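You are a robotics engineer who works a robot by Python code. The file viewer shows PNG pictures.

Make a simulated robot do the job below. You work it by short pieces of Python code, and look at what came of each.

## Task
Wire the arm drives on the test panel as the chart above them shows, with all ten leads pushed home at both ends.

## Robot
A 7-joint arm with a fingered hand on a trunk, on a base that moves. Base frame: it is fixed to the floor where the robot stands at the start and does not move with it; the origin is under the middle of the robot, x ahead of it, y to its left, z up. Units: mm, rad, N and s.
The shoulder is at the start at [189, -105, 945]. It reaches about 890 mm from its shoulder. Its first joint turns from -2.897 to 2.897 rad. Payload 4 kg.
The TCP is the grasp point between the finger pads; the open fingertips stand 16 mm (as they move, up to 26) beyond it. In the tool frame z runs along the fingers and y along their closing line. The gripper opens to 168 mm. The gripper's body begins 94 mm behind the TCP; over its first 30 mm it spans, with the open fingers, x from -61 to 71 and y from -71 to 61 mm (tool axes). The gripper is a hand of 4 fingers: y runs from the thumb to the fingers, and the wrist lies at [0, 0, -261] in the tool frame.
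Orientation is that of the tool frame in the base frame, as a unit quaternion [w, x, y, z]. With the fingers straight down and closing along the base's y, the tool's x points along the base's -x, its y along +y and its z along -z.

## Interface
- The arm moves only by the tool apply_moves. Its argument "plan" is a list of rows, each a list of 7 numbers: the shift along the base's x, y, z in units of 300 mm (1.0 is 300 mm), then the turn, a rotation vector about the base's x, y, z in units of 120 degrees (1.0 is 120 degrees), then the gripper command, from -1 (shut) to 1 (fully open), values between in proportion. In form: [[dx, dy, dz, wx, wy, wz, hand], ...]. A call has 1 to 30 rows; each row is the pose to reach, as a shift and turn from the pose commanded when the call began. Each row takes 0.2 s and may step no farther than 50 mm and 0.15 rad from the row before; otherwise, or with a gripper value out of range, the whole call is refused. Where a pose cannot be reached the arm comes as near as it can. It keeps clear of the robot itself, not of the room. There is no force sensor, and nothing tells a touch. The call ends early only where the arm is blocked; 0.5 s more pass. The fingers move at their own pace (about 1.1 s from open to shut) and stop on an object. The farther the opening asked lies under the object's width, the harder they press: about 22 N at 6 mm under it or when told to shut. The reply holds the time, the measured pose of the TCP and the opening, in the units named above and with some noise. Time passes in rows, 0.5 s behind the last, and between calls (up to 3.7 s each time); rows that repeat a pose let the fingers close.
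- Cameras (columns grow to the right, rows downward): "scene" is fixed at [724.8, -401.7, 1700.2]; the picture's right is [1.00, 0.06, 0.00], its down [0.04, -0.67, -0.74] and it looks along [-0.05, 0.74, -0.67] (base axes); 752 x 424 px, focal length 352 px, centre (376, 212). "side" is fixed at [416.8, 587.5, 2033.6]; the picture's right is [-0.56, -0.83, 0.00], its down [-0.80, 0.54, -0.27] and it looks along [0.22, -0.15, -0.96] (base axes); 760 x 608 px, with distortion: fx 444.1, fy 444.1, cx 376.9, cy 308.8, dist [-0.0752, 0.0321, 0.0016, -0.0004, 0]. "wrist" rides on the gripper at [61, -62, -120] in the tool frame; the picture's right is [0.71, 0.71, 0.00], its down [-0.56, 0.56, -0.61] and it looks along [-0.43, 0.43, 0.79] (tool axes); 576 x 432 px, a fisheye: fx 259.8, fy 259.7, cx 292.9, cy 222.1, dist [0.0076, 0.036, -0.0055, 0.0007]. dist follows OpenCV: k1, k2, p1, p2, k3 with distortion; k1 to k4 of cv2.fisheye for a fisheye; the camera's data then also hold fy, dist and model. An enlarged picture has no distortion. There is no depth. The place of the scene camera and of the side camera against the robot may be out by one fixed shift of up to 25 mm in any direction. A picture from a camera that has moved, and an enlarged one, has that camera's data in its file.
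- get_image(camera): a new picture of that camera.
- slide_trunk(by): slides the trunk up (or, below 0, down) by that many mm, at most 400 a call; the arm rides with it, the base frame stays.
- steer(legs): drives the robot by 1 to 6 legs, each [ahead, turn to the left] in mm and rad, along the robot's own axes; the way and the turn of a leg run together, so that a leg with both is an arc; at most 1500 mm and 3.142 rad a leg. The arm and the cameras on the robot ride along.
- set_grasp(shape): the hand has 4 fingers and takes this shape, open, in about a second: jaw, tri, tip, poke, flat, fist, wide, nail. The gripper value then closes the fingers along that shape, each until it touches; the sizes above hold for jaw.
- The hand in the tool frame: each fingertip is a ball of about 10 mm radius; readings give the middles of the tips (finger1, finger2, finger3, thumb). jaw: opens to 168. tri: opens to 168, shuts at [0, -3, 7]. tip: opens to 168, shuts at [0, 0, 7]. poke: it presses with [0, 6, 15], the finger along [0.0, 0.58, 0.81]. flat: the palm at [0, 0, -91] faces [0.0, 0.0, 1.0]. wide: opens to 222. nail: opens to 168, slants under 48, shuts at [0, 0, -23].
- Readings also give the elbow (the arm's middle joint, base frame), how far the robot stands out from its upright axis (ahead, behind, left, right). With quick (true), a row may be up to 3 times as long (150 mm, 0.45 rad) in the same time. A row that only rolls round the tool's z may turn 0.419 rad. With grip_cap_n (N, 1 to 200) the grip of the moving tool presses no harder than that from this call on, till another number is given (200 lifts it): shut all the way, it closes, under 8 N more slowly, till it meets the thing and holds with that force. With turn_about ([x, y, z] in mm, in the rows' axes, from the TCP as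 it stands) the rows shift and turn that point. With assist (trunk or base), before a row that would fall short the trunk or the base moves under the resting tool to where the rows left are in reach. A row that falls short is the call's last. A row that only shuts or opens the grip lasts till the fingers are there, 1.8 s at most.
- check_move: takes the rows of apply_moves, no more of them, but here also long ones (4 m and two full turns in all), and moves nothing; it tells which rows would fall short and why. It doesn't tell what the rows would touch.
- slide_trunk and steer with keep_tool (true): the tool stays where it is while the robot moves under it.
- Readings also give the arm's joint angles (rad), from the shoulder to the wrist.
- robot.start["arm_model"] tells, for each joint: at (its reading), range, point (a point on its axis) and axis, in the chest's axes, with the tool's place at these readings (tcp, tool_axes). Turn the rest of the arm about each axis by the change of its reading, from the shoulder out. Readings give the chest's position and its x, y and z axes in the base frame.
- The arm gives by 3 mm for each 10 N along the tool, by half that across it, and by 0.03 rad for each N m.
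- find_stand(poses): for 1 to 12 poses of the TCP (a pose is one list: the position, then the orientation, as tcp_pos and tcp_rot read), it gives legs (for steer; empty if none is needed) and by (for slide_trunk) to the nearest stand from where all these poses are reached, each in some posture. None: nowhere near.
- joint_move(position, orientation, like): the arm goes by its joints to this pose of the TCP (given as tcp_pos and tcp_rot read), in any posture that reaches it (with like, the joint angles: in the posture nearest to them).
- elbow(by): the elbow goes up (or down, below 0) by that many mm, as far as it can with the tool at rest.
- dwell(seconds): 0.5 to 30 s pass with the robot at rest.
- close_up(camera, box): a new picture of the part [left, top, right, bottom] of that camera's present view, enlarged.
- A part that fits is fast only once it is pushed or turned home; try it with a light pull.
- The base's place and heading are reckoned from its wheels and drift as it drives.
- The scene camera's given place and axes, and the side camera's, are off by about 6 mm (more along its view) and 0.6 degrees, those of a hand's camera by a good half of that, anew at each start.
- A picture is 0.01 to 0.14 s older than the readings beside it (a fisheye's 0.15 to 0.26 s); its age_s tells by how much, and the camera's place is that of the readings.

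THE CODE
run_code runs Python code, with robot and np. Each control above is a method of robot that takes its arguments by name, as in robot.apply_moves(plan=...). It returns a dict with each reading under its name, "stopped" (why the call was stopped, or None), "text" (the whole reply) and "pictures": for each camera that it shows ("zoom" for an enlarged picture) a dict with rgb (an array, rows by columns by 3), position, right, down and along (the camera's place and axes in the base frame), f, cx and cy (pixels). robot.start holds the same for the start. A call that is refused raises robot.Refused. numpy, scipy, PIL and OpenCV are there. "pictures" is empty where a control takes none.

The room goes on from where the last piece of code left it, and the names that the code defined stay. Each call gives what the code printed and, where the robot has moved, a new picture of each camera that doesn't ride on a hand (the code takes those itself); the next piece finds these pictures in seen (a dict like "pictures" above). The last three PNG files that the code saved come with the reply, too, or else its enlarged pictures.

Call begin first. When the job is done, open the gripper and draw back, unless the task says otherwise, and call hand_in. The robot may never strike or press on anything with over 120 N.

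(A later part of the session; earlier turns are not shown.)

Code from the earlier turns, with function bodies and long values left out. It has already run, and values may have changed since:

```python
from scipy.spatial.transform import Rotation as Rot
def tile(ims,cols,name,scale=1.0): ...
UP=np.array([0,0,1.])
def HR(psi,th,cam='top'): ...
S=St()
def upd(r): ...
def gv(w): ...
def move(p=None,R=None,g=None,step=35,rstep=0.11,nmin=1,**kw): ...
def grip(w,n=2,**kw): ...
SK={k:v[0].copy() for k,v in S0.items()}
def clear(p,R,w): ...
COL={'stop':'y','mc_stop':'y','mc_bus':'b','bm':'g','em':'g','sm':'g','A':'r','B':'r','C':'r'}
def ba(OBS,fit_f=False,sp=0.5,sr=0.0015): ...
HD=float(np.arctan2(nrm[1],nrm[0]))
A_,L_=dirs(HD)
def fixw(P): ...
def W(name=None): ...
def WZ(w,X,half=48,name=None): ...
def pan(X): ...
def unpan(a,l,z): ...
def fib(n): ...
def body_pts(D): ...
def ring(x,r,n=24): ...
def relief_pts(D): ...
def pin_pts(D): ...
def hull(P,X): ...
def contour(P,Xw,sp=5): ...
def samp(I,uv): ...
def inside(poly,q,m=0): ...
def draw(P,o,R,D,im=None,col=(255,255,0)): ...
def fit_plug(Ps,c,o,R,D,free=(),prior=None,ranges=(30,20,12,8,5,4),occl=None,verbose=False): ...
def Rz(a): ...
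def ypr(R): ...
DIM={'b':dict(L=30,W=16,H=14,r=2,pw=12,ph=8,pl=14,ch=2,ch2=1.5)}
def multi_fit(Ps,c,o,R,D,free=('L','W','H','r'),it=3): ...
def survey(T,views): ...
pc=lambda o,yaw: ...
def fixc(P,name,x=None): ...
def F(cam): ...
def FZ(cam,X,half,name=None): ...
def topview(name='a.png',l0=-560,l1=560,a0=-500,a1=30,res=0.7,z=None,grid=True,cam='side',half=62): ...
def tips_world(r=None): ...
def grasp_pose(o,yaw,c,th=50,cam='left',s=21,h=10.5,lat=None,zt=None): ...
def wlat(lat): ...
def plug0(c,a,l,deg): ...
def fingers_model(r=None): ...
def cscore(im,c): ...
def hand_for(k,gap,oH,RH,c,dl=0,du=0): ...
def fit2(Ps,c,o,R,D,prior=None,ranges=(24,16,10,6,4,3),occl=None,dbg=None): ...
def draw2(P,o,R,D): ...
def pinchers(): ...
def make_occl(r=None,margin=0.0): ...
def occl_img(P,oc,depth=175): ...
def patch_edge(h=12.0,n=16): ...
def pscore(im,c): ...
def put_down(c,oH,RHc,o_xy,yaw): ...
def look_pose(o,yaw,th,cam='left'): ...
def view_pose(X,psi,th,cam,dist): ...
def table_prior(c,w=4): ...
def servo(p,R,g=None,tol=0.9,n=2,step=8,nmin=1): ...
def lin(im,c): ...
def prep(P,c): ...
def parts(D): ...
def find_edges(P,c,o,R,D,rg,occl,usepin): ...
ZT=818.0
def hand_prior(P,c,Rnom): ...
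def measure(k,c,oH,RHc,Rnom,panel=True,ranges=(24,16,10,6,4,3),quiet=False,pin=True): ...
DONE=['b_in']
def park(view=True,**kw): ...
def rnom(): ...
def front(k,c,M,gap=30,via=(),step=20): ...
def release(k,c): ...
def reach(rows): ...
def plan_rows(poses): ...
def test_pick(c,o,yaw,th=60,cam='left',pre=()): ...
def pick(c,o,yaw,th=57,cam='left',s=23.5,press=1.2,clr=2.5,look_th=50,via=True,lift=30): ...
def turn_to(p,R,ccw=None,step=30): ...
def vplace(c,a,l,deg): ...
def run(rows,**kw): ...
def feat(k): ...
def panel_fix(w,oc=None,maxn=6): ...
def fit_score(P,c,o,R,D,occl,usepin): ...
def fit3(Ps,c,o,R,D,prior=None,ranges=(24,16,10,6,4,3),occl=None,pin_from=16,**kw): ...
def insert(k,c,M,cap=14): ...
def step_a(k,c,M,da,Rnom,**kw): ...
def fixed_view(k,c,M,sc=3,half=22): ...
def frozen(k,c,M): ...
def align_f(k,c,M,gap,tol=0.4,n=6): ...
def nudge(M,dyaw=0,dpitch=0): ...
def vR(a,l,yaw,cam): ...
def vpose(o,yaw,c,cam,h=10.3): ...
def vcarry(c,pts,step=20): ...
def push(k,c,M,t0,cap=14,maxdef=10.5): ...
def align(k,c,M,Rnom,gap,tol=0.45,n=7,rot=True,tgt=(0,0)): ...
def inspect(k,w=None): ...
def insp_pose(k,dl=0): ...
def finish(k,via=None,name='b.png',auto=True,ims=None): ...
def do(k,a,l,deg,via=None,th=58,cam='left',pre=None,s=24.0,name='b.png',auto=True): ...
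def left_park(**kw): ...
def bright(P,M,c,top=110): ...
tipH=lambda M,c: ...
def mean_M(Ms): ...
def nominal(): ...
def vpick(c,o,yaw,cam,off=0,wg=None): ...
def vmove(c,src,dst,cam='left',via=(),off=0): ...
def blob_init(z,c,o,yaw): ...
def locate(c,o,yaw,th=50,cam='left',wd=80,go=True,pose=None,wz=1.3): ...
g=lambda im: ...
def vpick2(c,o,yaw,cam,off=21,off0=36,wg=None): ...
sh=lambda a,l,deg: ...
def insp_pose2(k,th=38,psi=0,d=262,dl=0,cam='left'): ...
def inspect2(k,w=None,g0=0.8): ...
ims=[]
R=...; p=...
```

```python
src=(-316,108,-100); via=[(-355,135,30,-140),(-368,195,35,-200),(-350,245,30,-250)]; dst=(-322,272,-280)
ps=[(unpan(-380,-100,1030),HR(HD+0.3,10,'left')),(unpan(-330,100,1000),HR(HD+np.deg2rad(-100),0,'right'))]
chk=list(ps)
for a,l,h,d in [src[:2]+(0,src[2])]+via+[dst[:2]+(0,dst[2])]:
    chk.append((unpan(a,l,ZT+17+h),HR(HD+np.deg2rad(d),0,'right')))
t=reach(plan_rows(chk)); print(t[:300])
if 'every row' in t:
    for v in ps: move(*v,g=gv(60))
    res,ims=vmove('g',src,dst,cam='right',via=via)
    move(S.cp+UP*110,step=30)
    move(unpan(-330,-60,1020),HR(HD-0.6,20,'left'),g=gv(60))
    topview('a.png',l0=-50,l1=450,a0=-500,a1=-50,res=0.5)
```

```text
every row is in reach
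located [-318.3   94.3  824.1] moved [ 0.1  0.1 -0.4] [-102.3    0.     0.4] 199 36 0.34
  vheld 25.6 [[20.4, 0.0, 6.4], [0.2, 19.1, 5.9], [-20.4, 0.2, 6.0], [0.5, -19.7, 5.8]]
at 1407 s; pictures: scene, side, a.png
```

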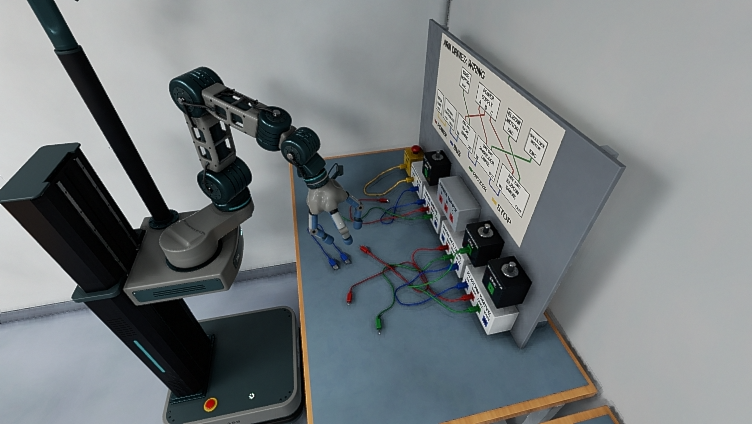

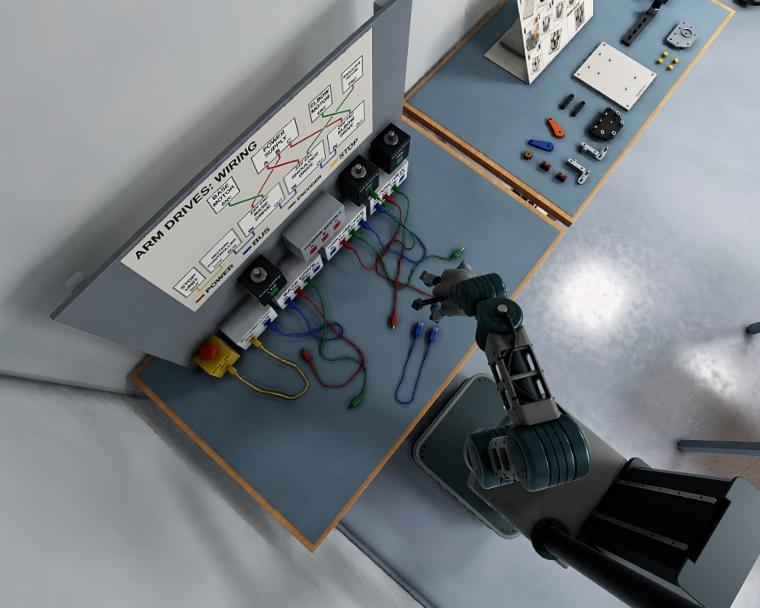

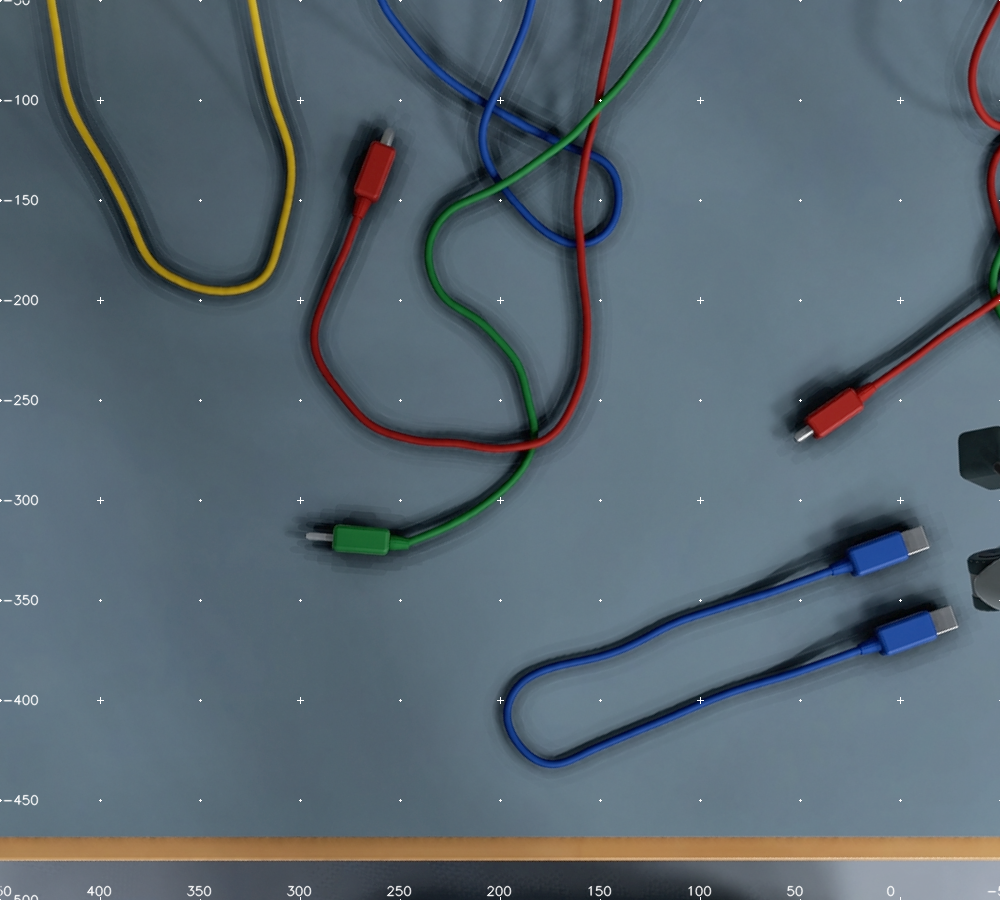

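```python
via=[(unpan(-290,75,905),HR(HD+np.deg2rad(-45),58,'left')),(unpan(-170,90,915),HR(HD-np.deg2rad(15),58,'left'))]
pre=[(unpan(-360,50,970),HR(HD+np.deg2rad(-50),35,'left'))]
o,yaw=plug0('b',-327,12,-70); lp,lR=look_pose(o,yaw,50,'left'); p,R=grasp_pose(o,yaw,'b',th=58,cam='left')
t=reach(plan_rows(pre+[(lp,lR),(p,R)]+via)); print(t[:300])
if 'every row' in t:
    ok=do('b_out',-327,12,-70,via=via,pre=pre,s=25); print(ok,DONE)
```

```text
every row is in reach
every row is in reach [ -1.7 257.6] [ 32.1 253.7]
located [-322.4   -4.9  825.2] moved [ 0.9 -3.6 -0.3] [-69.5  -0.1  -0.2] 108 29 0.5
located [-321.9   -4.4  825.5] moved [ 0.3  0.5 -0. ] [-70.5  -0.6   0. ] 64 35 0.48
  corr [-2.6 -2.3 -0.2]
located [-322.9   -4.2  825.9] moved [-1.  -0.1  0.4] [-70.3  -0.6   0.1] 74 44 0.59
  corr [-1.   0.   0.1]
  down [14.  14.4] [1.9 0.8 4. ]
  held: pinch [-22.6   0.    3.4] ypr in hand [0.2 0.8 0.5] 52 22 0.63 23.1 [[16.9, -0.4, 5.6], [1.1, 14.4, 3.6], [-21.7, 0.5, 6.1], [-0.3, -19.4, 5.9]]
tip [-16.3    1.53   2.01] gap 29.8 ypr [-1.5  3.7  0.2] pinch [-22.6   0.    3. ] n70/14 r0.52 t-c [2.6 2.1 0.5] fcl 33.7 op 21.4 | pan n202 sd0.15 rms0.35
aligned [-8.   0.6  0.8] ypr [0.3 0.4 0.8] pinch [-22.9   0.1   3.8] 93 18 0.61 it 2
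aligned [-2.7 -0.4 -0. ] ypr [0.8 0.3 1.3] pinch [-23.1   0.1   4. ] 96 20 0.62 it 2
[gap 13.4 df 0.2 s -23.1 fc 14] [gap 11.0 df 1.0 s -23.2 fc 14] [gap 8.1 df 2.1 s -24.2 fc 12] [gap 6.0 df 2.8 s -24.1 fc 12] [gap 4.9 df 4.3 s -23.7 fc 12] [gap 4.4 df 5.5 s -23.5 fc 9] [gap 2.2 df 5.3 s -23.6 fc 7] [gap 0.1 df 5.2 s -23.5 fc 6] [gap -0.1 df 6.7 s -23.1 fc 6] [gap 0.0 df 8.1 s -22.4 fc 5] [gap -0.6 df -0.9 s -24.5 fc 7] 
  pull 0.9 gap 0.0 -> -0.6
b_out True
True ['b_in', 'mc_bus', 'mc_stop', 'stop', 'e_24', 'e_in', 's_out', 'e_enc', 'em', 's_enc', 's_24', 'b_24', 'b_enc', 'b_out']
at 1450 s; pictures: scene, side, b.png
```

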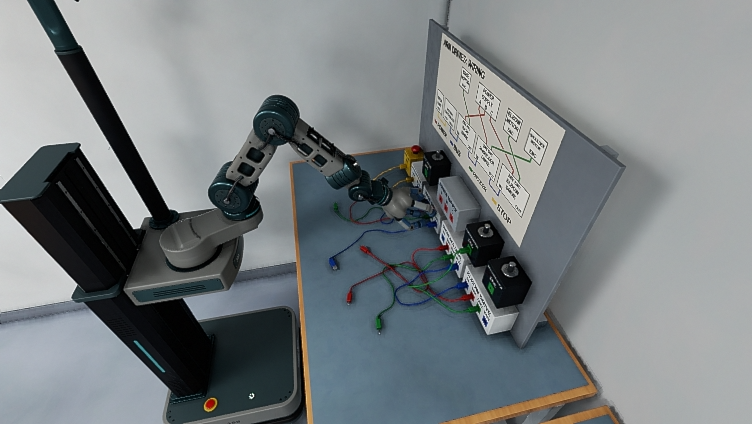

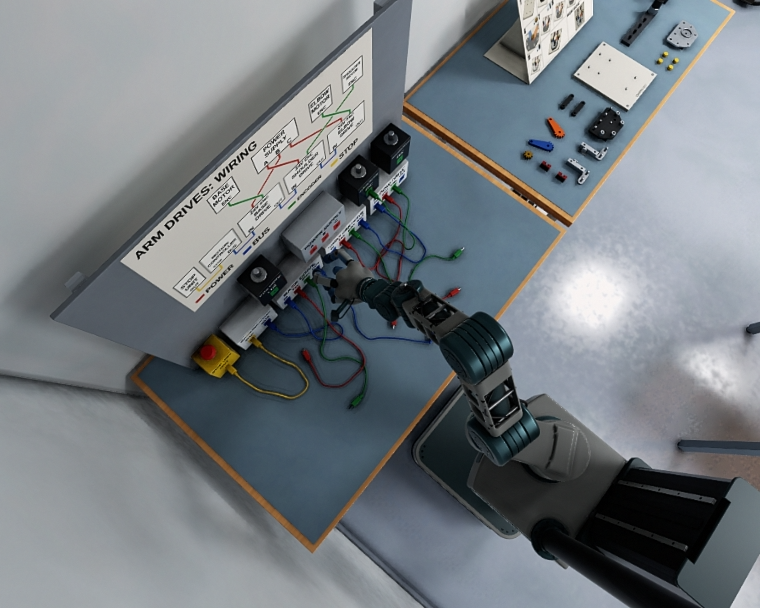

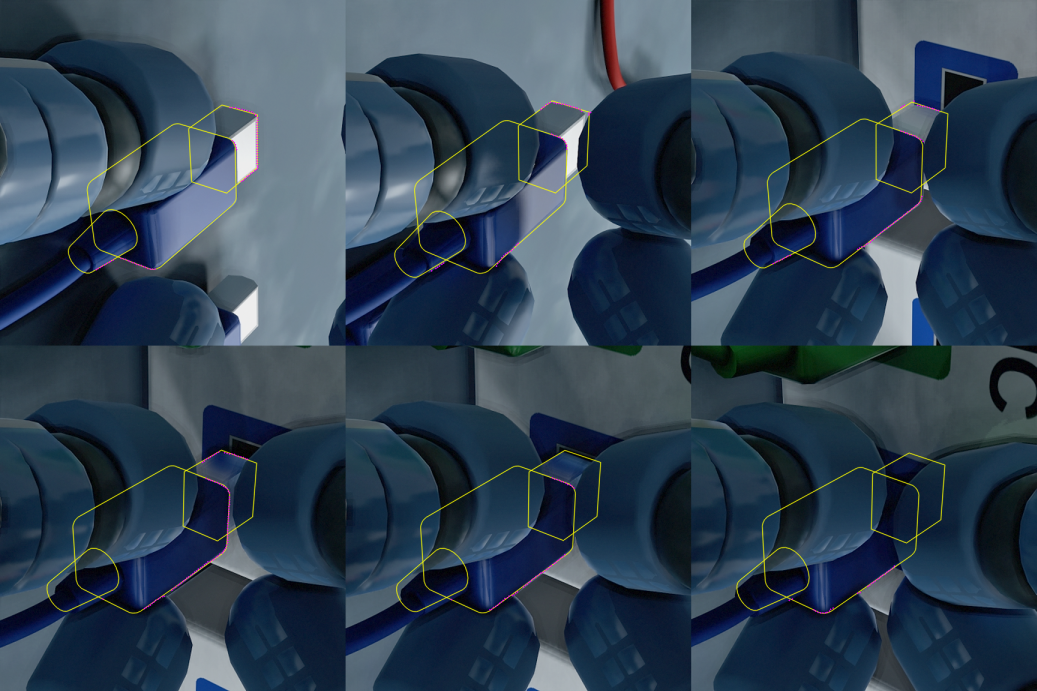

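```python
left_park(l0=-300,l1=300,res=0.5)
```

```text
at 1455 s; pictures: scene, side, a.png
```

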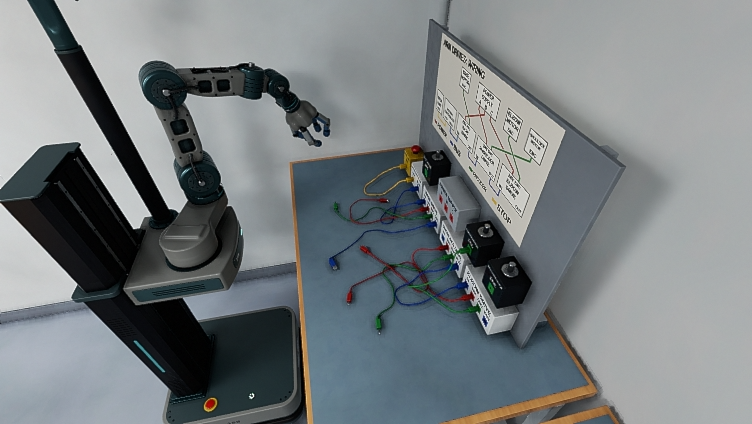

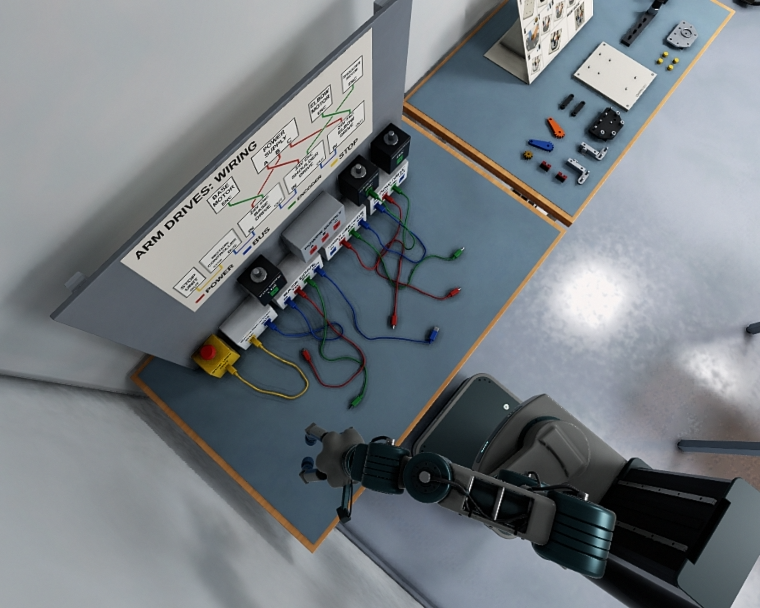

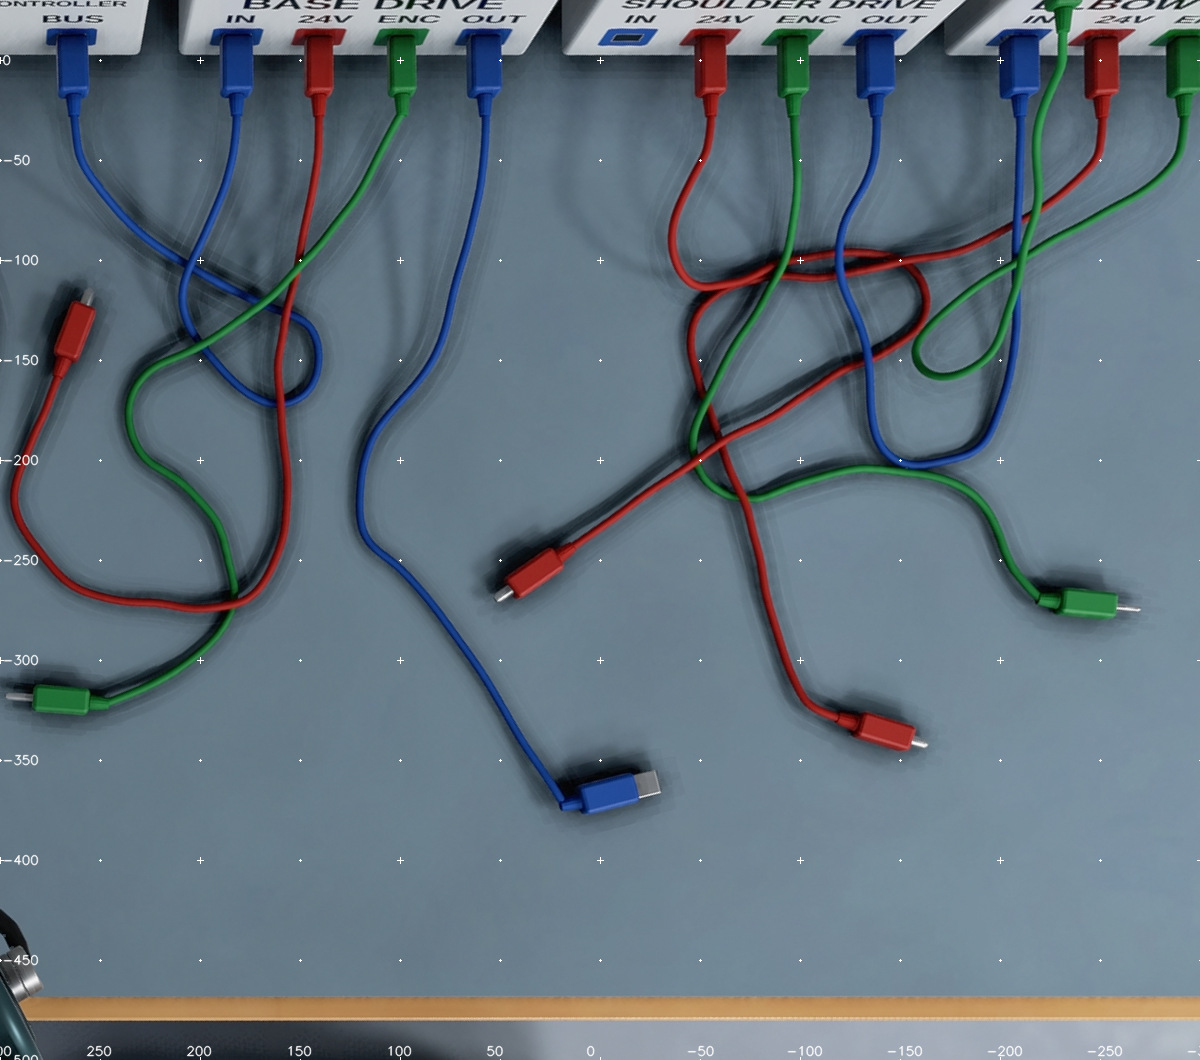

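```python
move(unpan(-370,60,1000),HR(HD+np.deg2rad(-75),0,'left'),g=gv(60))
c='b'; o,yaw=plug0(c,-367,-5,-77); off=14
ims=vpick(c,o,yaw,'left',off=0); print(np.rad2deg(S.vyaw-HD))
tile(ims,2,'b.png',0.8)
```

```text
located [-364.3  -17.6  825.1] moved [-0.7  0.9 -0.4] [-75.8  -0.1  -0.2] 177 40 0.56
  vheld 22.6 [[20.5, 0.1, 5.8], [-0.1, 22.6, 5.4], [-21.9, 0.2, 6.7], [0.5, -19.0, 6.4]]
-75.76882786431466
at 1469 s; pictures: scene, side, b.png
```

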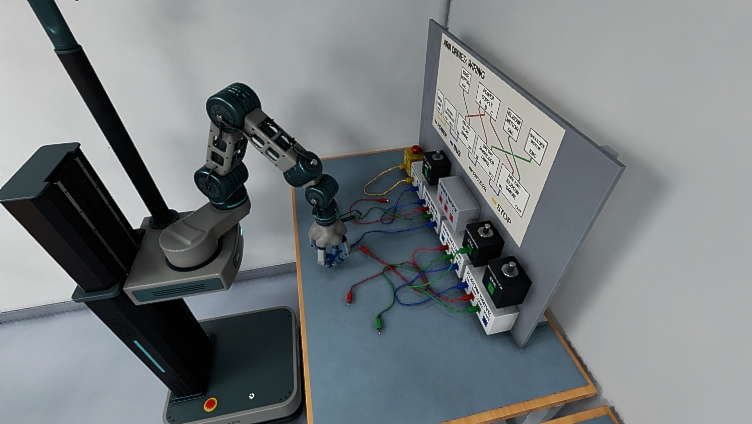

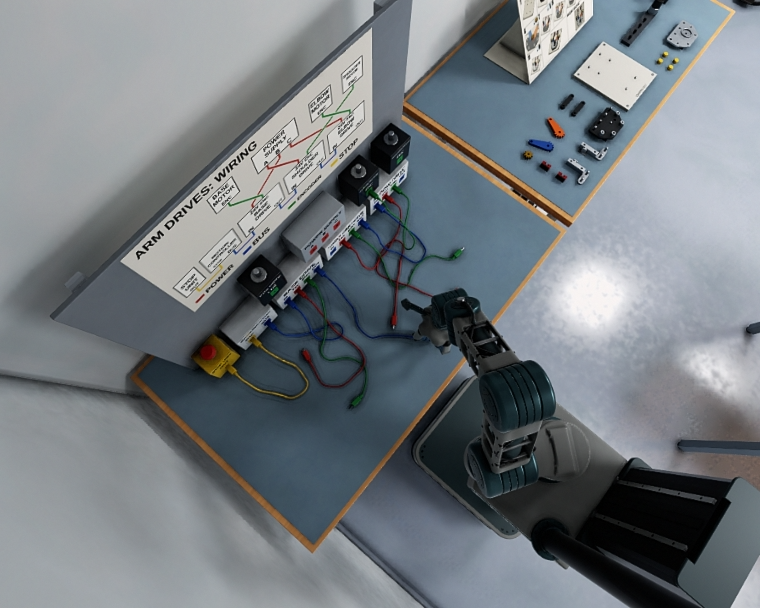

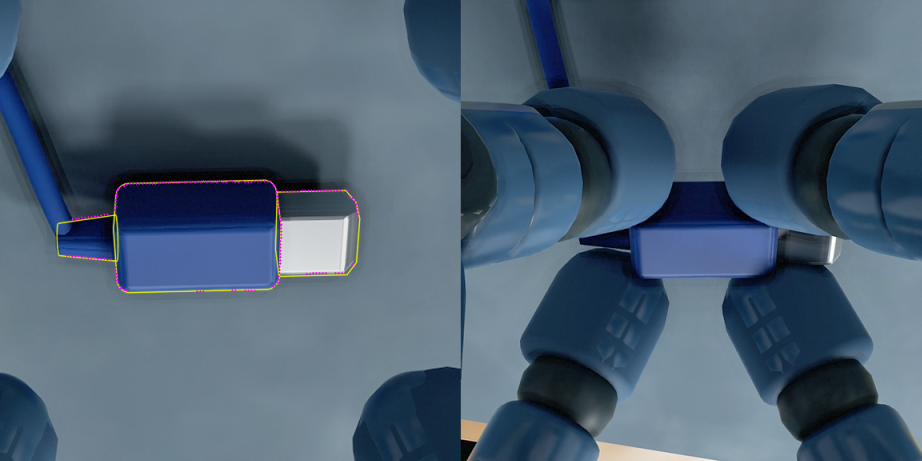

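```python
vcarry('b',[(-390,25,18,-115),(-415,80,15,-140),(-418,130,10,-140),(-395,120,6,-100),(-365,80,5,-75),(-338,35,5,-65)],step=14)
vcarry('b',[(-332,22,0.3,-65)],step=6); grip(wlat(DIM['b']['W']/2+13.5),5); move(S.cp+UP*45,step=12)
left_park(l0=-300,l1=300,res=0.5)
```

```text
at 1487 s; pictures: scene, side, a.png
```

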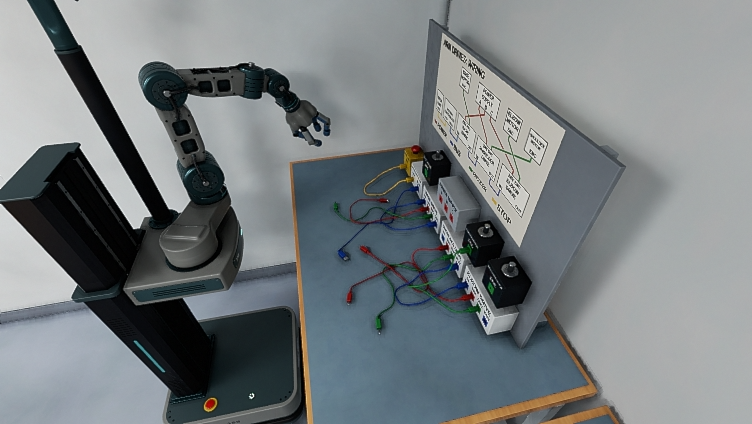

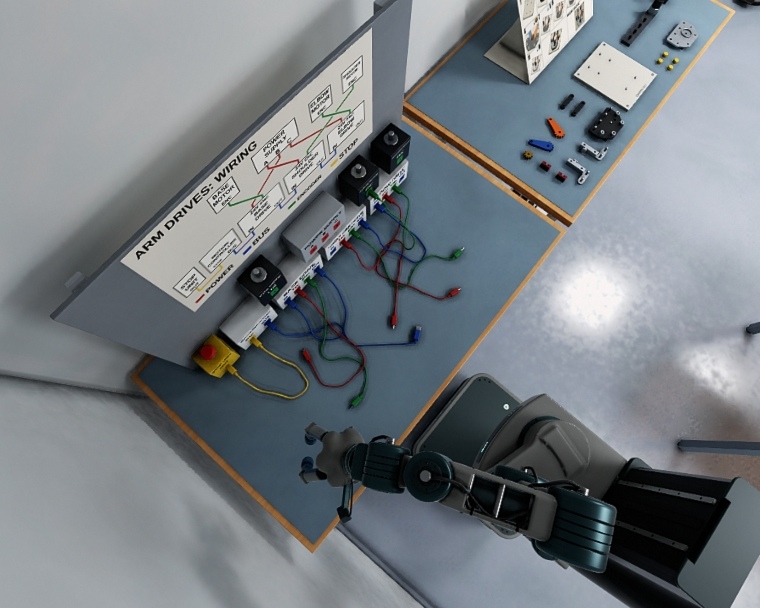

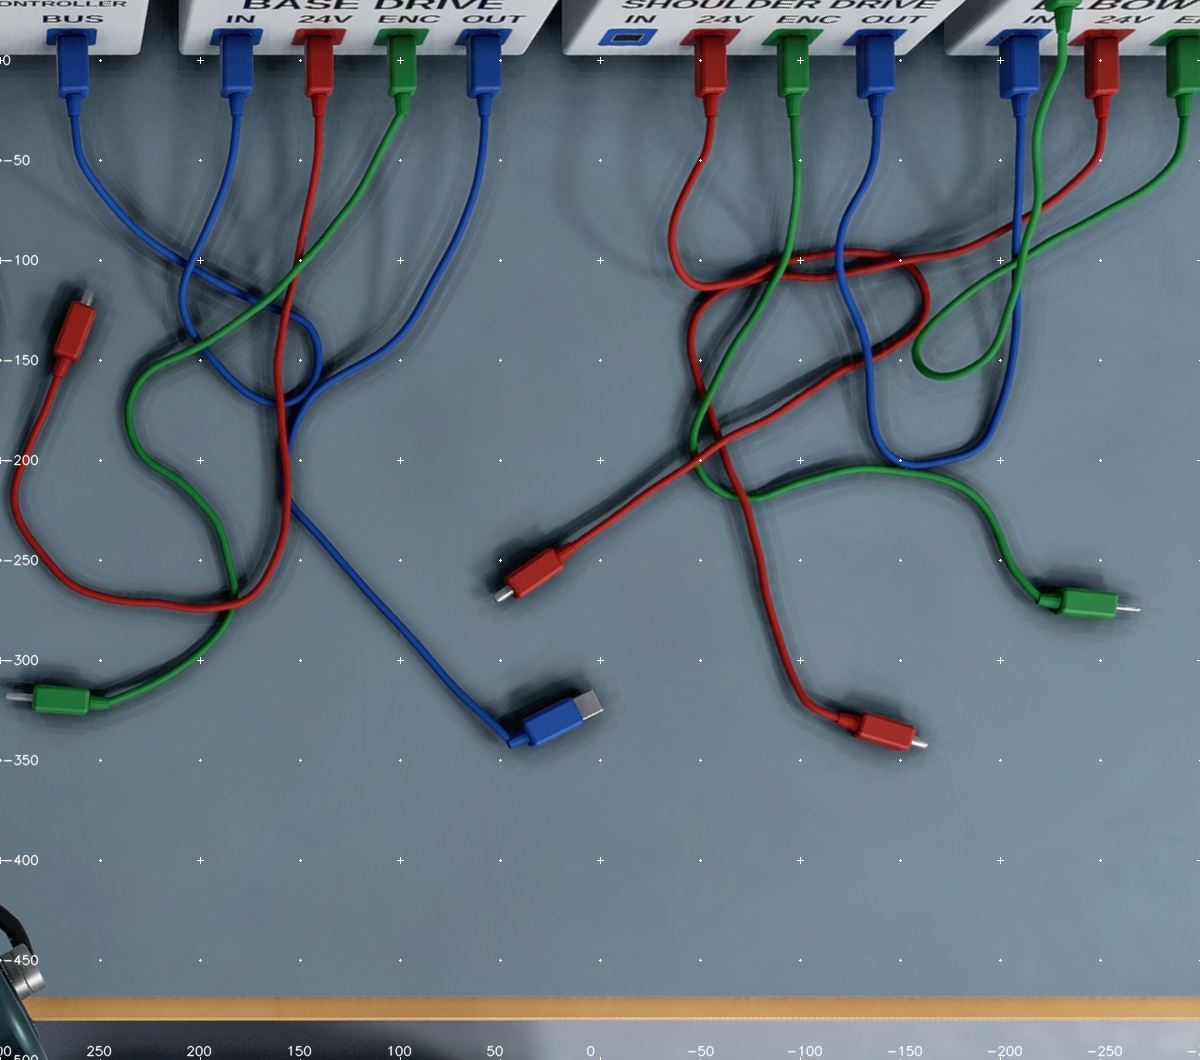

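```python
move(unpan(-340,60,1000),HR(HD+np.deg2rad(-65),0,'left'),g=gv(60))
p,R=vpose(*plug0('b',-150,2,-50),'b','left'); print(np.round(clear(p,R,40),1))
res,ims=vmove('b',(-330,23,-66),(-150,2,-50),via=[(-318,-5,45,-110),(-265,-35,70,-100),(-200,-30,65,-75),(-155,-8,35,-55)])
left_park(l0=-300,l1=300,res=0.5)
```

```text
[-0.1 58.5]
located [-325.5   13.   824.8] moved [-1.9  2.4 -0.7] [-63.6   0.   -0.3] 161 30 0.51
  vheld 21.5 [[17.8, 0.2, 4.6], [0.3, 17.4, 5.2], [-18.6, -0.4, 6.4], [-0.3, -18.4, 6.5]]
at 1515 s; pictures: scene, side, a.png
```

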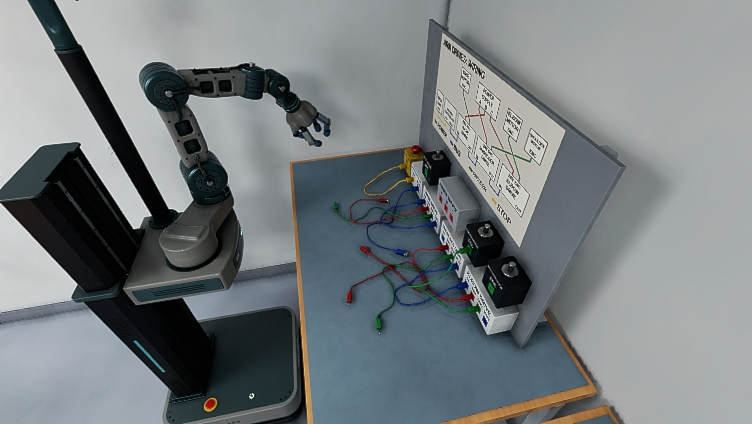

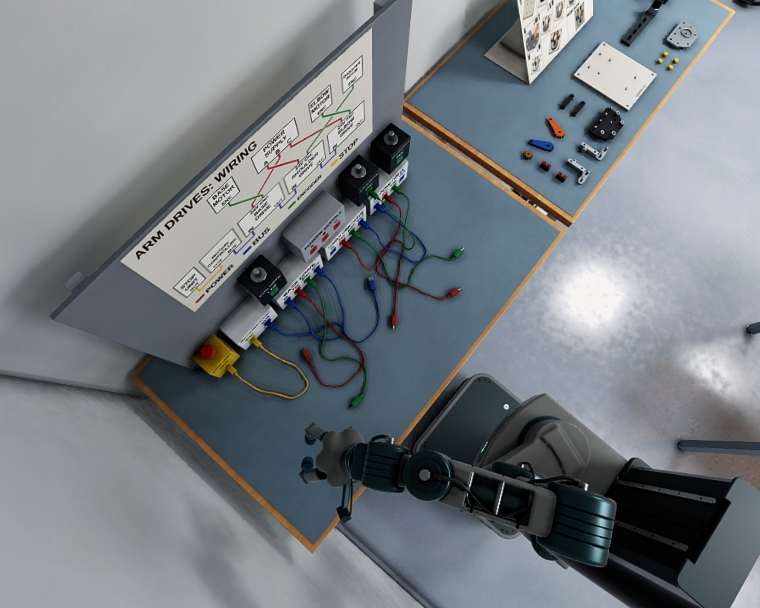

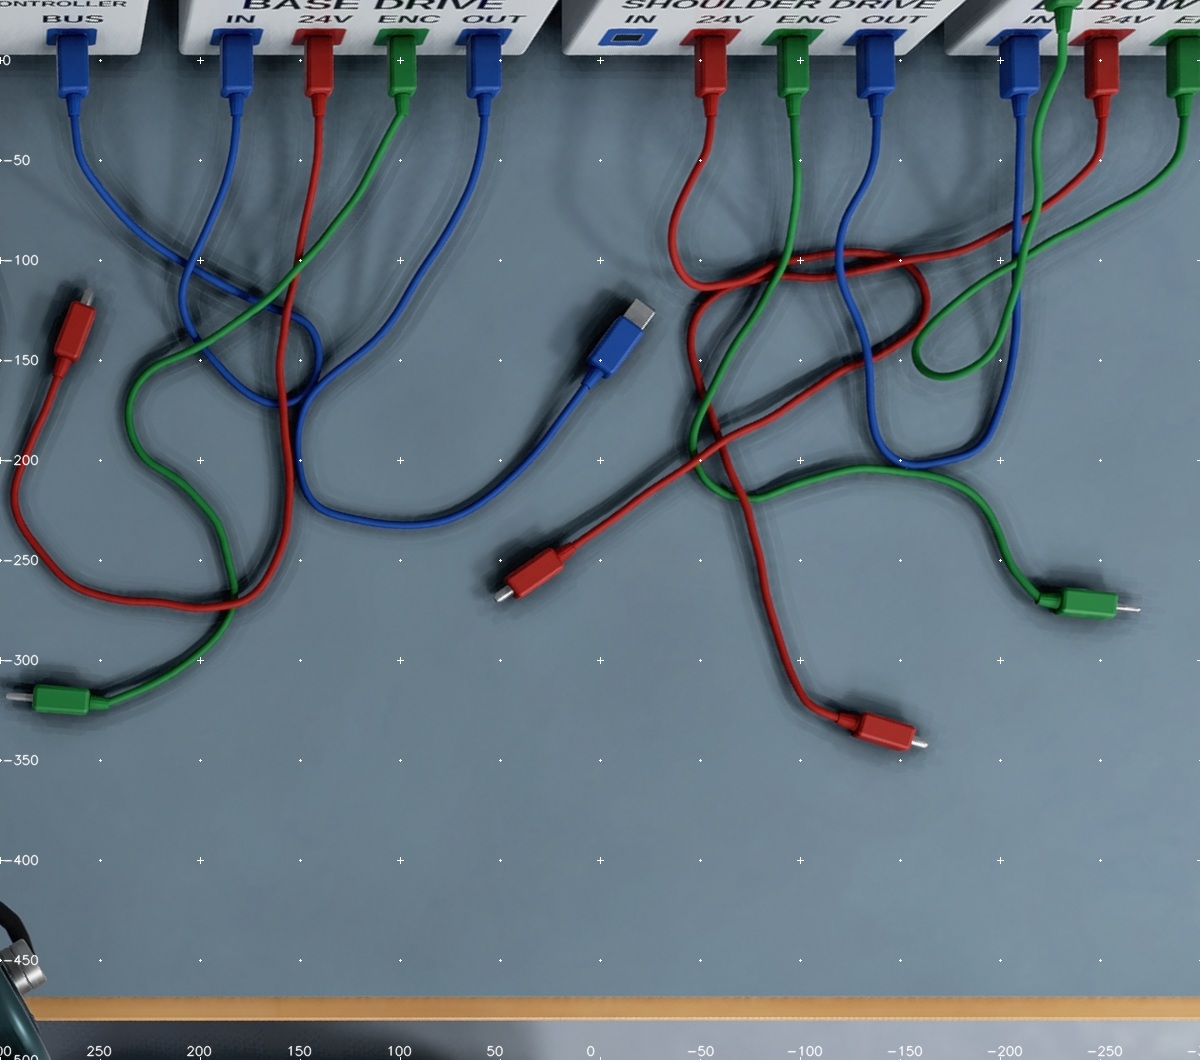

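```python
via=[(unpan(-110,-5,900),HR(HD+np.deg2rad(-12),58,'left'))]
pre=[(unpan(-250,60,970),HR(HD+np.deg2rad(-30),35,'left'))]
ok=do('s_in',-145,-8,-38,via=via,pre=pre,s=25); print(ok,DONE)
```

```text
every row is in reach [ -1.7 112.5] [ 32.1 116.5]
located [-131.7  -17.2  825.1] moved [ 2.3  0.  -0.4] [-36.5  -0.3  -0.1] 179 48 0.56
located [-132.1  -16.3  826. ] moved [-0.6  0.7  0.5] [-36.6  -0.5   0.1] 136 42 0.59
  corr [-1.  -2.6  1. ]
located [-131.4  -15.2  825.7] moved [ 0.3  1.3 -0.3] [-36.8  -0.7   0.1] 138 41 0.56
  corr [-0.8 -0.4  1.7]
  down [13.7 13.2] [-0.1  1.5  3.8]
  held: pinch [-23.6   0.1   2.8] ypr in hand [ 1.2 -0.6  0.6] 104 15 0.5 24.2 [[17.2, 0.0, 4.7], [0.2, 16.4, 4.8], [-21.1, 0.2, 6.1], [0.6, -21.2, 5.4]]
tip [-16.05   3.09   0.08] gap 29.6 ypr [0.4 0.  1.3] pinch [-22.4   0.2   2.7] n101/19 r0.55 t-c [ 2.5  3.  -0.1] fcl 31.6 op 23.3 | pan n250 sd0.13 rms0.39
aligned [-6.9 -0.7 -0.7] ypr [-0.5 -1.4 -0.7] pinch [-23.3   0.    2.7] 88 19 0.51 it 1
aligned [-2.5 -0.  -0.1] ypr [-0.1 -0.4 -0.3] pinch [-24.   -0.    2.9] 89 20 0.57 it 2
[gap 12.7 df -0.2 s -24.0 fc 18] [gap 11.8 df 0.6 s -22.7 fc 19] [gap 10.1 df 2.1 s -23.0 fc 17] [gap 6.8 df 2.1 s -22.9 fc 14] [gap 5.6 df 3.8 s -22.8 fc 10] [gap 3.3 df 1.2 s -19.5 fc 3] [gap 5.2 df 3.6 s -17.0 fc 1] stalled
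s_in False
False ['b_in', 'mc_bus', 'mc_stop', 'stop', 'e_24', 'e_in', 's_out', 'e_enc', 'em', 's_enc', 's_24', 'b_24', 'b_enc', 'b_out']
at 1547 s; pictures: scene, side, b.png
```

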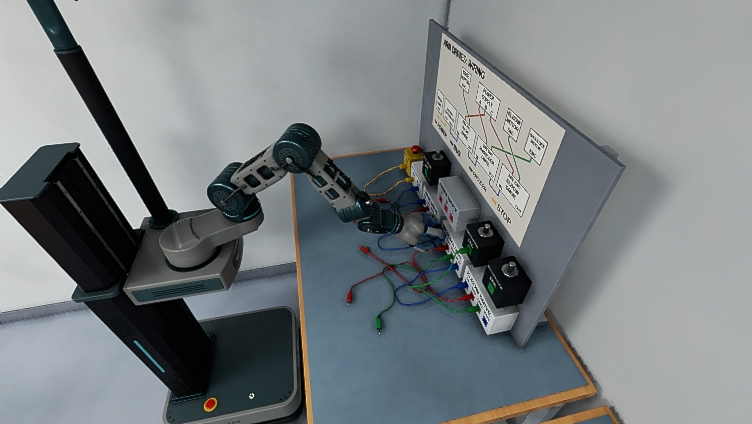

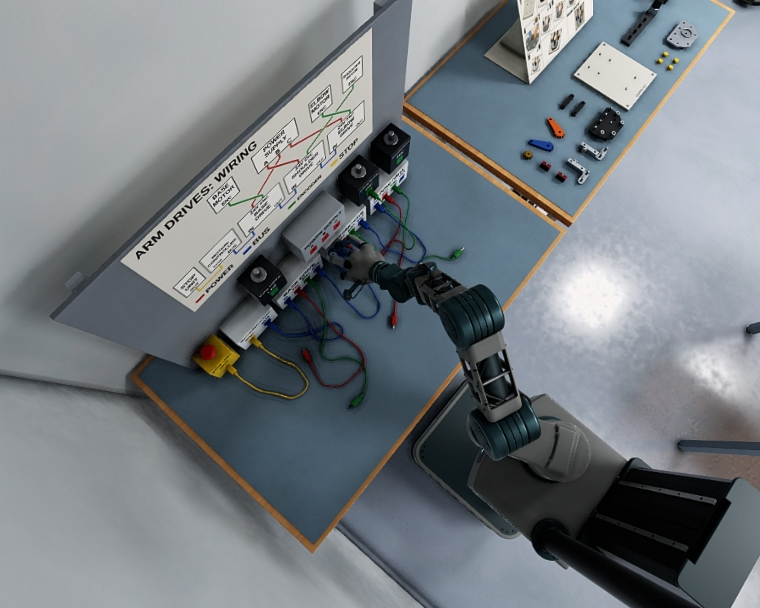

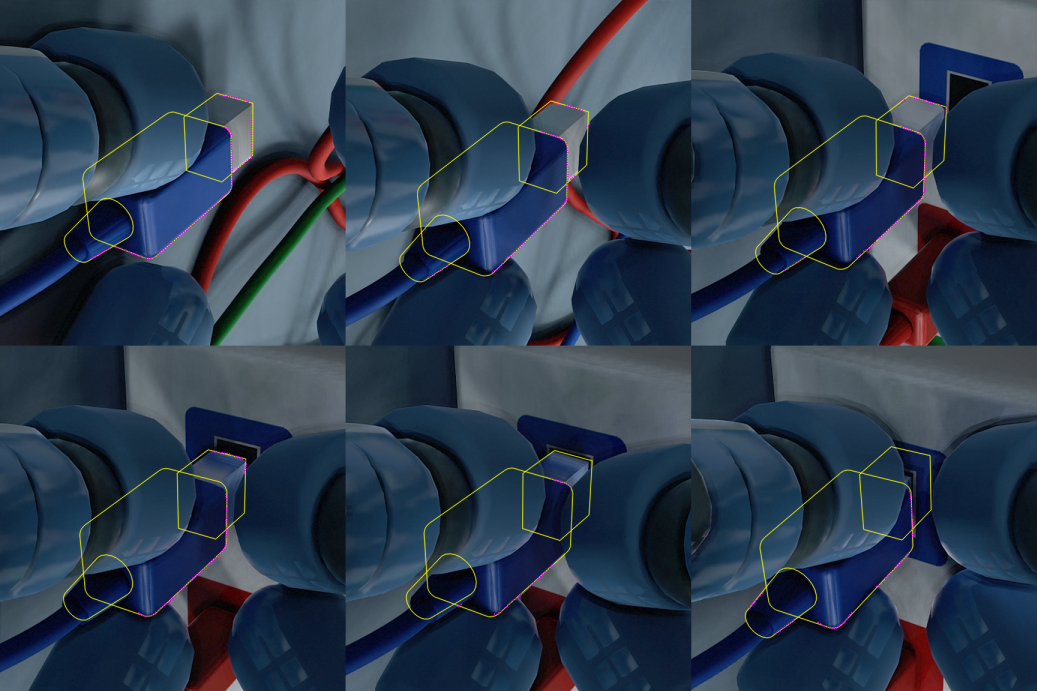

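```python
k='s_in'; c='b'; M=S.M; Rn=rnom()
print(S.r['fingertips'],S.r['opening'],S.wg)
M=step_a(k,c,M,-3.0,Rn); print()
s_now=M['m'][0]; oW=M['o'].copy(); RW=M['R'].copy()
grip(wlat(DIM[c]['W']/2+12),5)
move(S.cp-(25.5+s_now)*A_,step=3); upd(robot.dwell(seconds=0.5))
im,z=inspect2(k,g0=5)
grip(S.wg,6,grip_cap_n=7); upd(robot.dwell(seconds=0.5))
f=np.array(S.r['fingertips'])[pinchers()].mean(0); oH=f+Rn@np.array([25,0,-3.0])
M=measure(k,c,oH,Rn,Rn,pin=False); S.M=M; print(S.r['fingertips'])
tile([im,g(M['im'])],2,'b.png',1.2)
```

```text
[[14.0, 0.3, 5.1], [0.9, 14.9, 5.1], [-19.3, -0.3, 6.9], [0.7, -19.7, 7.0]] 18.4 19
[gap 5.0 df 0.8 s -17.8 fc 1] 
s_in gap 4.64 lat -0.00 up -0.04 [ 2.4 -0.3  1.2] 114 0.53 pan 242 0.11
tip [ 8.25  0.36 -0.01] gap 5.2 ypr [ 1.9 -1.8  0.8] pinch [-24.8   0.    1.7] n51/0 r0.4 t-c [2.6 3.  0.7] fcl 13.7 op 22.0 | pan n227 sd0.11 rms0.39
[[11.7, -0.1, 2.2], [-0.2, 12.5, 3.2], [-22.2, -0.3, 7.4], [0.4, -19.6, 6.3]]
at 1554 s; pictures: scene, side, b.png
```

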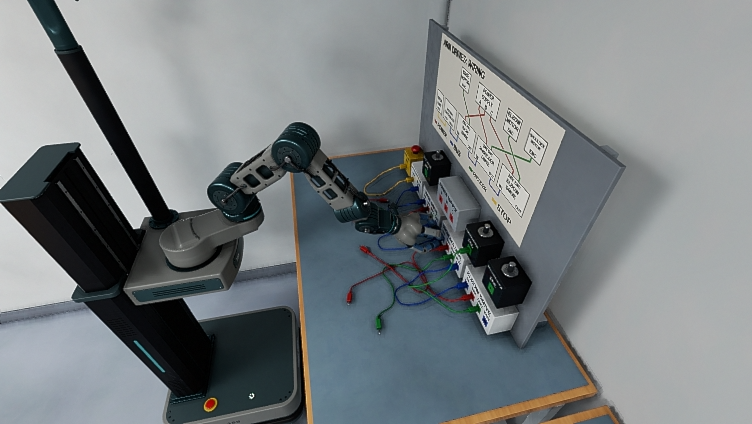

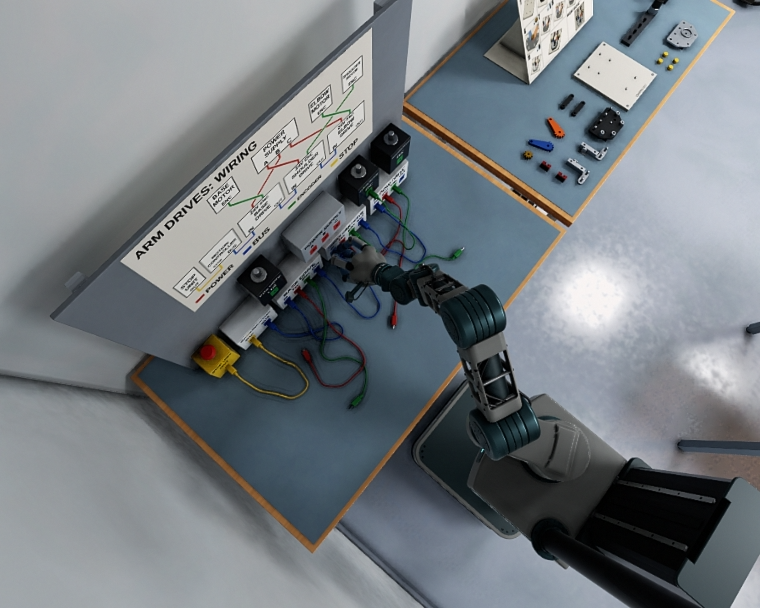

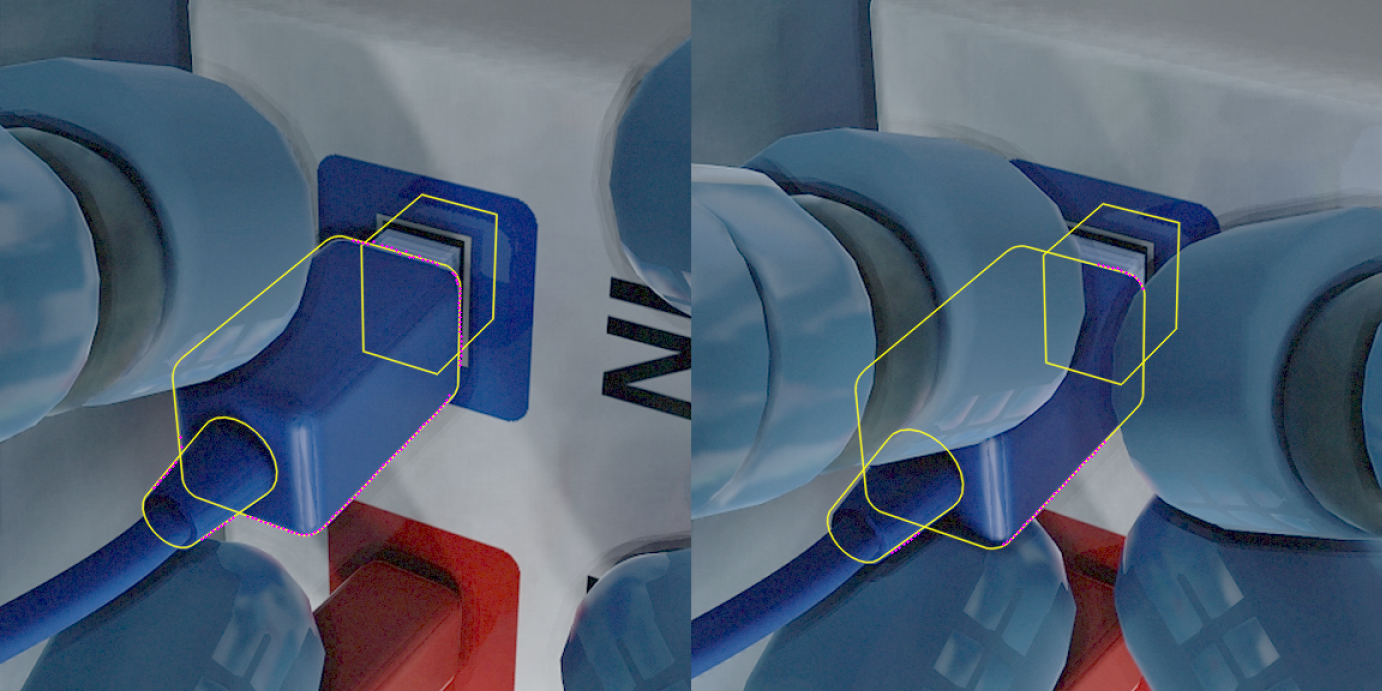

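```python
S.t0=M['true'][0]; grip(15.5,4,grip_cap_n=17)
M=measure(k,c,M['oH'],M['RH'],Rn,pin=False); print(S.r['fingertips'])
M,ims,ok=push(k,c,M,S.t0,cap=17); S.M=M; print(ok)
tile([g(i) for i in ims],2,'b.png',1.0)
if ok: release(k,c)
```

```text
tip [ 7.49  0.69 -0.01] gap 6.0 ypr [ 1.5 -3.   1.2] pinch [-24.7   0.1   2. ] n36/0 r0.41 t-c [2.6 3.2 0.3] fcl 16.2 op 21.4 | pan n263 sd0.10 rms0.41
[[8.8, 1.1, 0.9], [-0.3, 10.1, 1.4], [-20.1, 0.3, 5.7], [-1.2, -19.0, 5.4]]
[gap 4.7 df 2.5 s -25.5 fc 14] [gap 5.2 df 4.9 s -24.5 fc 14] [gap 5.1 df 6.5 s -24.2 fc 13] [gap 1.0 df 5.0 s -24.7 fc 10] [gap 1.0 df 6.6 s -24.4 fc 11] [gap 0.8 df 8.3 s -24.3 fc 9] [gap 1.1 df -0.8 s -25.5 fc 11] 
  pull 0.8 gap 0.8 -> 1.1
True
at 1567 s; pictures: scene, side, b.png
```

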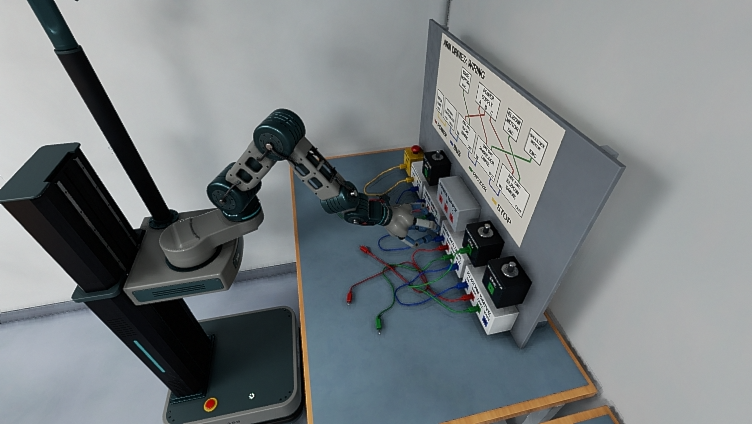

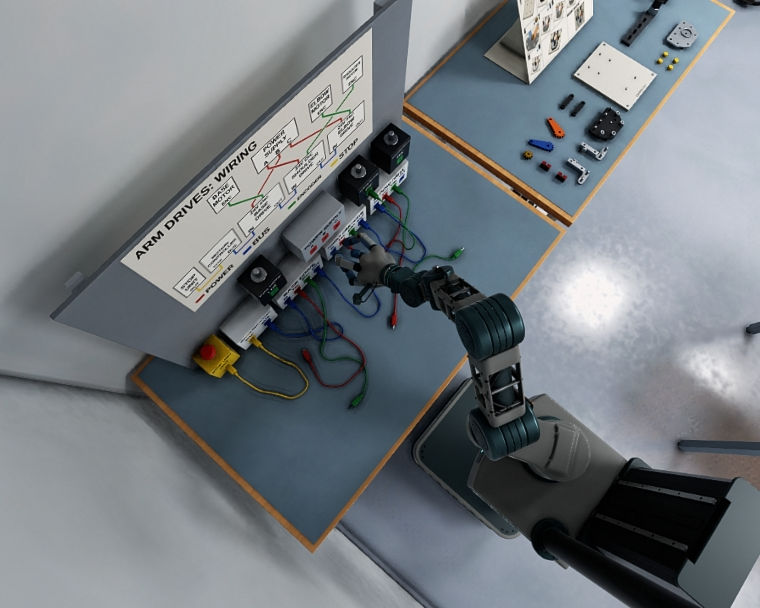

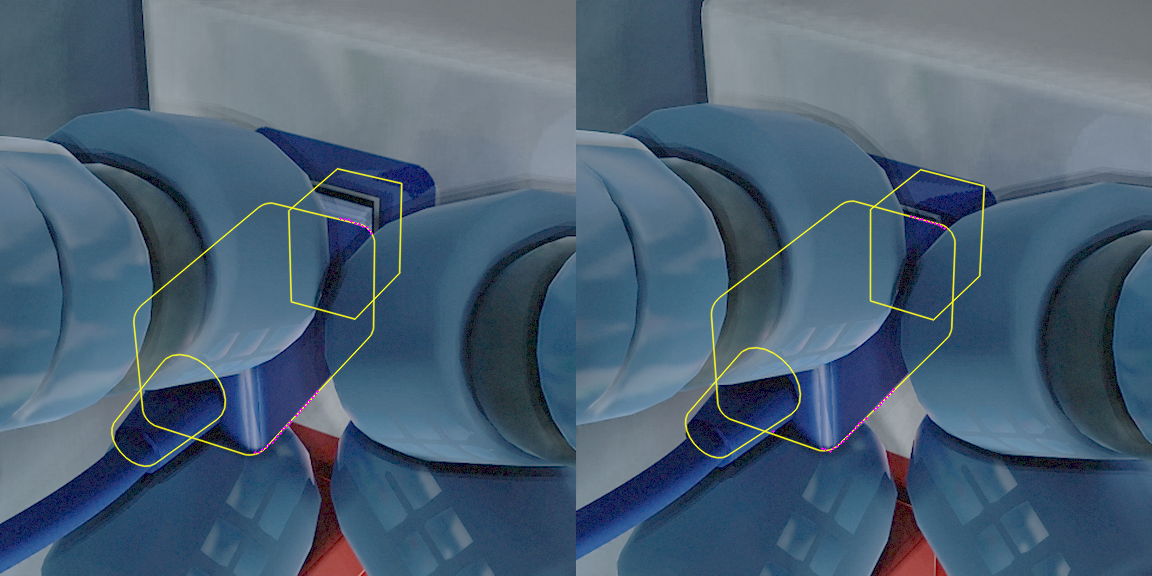

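```python
ims=[]
move(S.cp-20*A_+UP*25,g=gv(40))
for k in ['b_out','s_in','s_24','s_enc','s_out']:
    p,R=insp_pose2(k,d=275); move(p,R,g=gv(90)); upd(robot.dwell(seconds=0.6)); im,w=inspect2(k); ims.append(im)
tile(ims,3,'b.png',1.0)
path=[(unpan(-230,-40,1000),HR(HD,38,'left')),(unpan(-250,-250,1000),HR(HD,38,'top')),(unpan(-230,-330,980),HR(HD,38,'right'))]
print(reach(plan_rows(path+[insp_pose2(k,d=285,cam='right') for k in ['e_in','e_24','e_enc']]))[:400])
for k in ['e_in','e_24','e_enc','em']:
    p,R=insp_pose2(k,d=285,cam='right'); print(k,pan(p).round(),np.round(clear(p,R,90),1))
```

```text
b_out gap -0.08 lat -0.05 up -0.05 [ 0.3  0.4 -0. ] 88 0.69 pan 239 0.15
s_in gap 0.37 lat -0.29 up 0.17 [ 2.5 -2.   2.1] 95 0.71 pan 260 0.19
s_24 gap 0.78 lat 0.06 up -0.10 [-0.7  1.  12.4] 87 0.42 pan 256 0.19
s_enc gap 0.57 lat 0.06 up -0.09 [  0.3  -0.  -10.3] 84 0.36 pan 264 0.15
s_out gap 0.02 lat -0.09 up 0.02 [ 0.6 -0.1 -0.5] 88 0.65 pan 274 0.15
every row is in reach
e_in [ -82. -284.  939.] [81.9 37.2]
e_24 [ -82. -324.  939.] [81.9 37.2]
e_enc [ -82. -364.  939.] [81.9 37.2]
em [ -82. -254. 1057.] [199.8  37.2]
at 1576 s; pictures: scene, side, b.png
```

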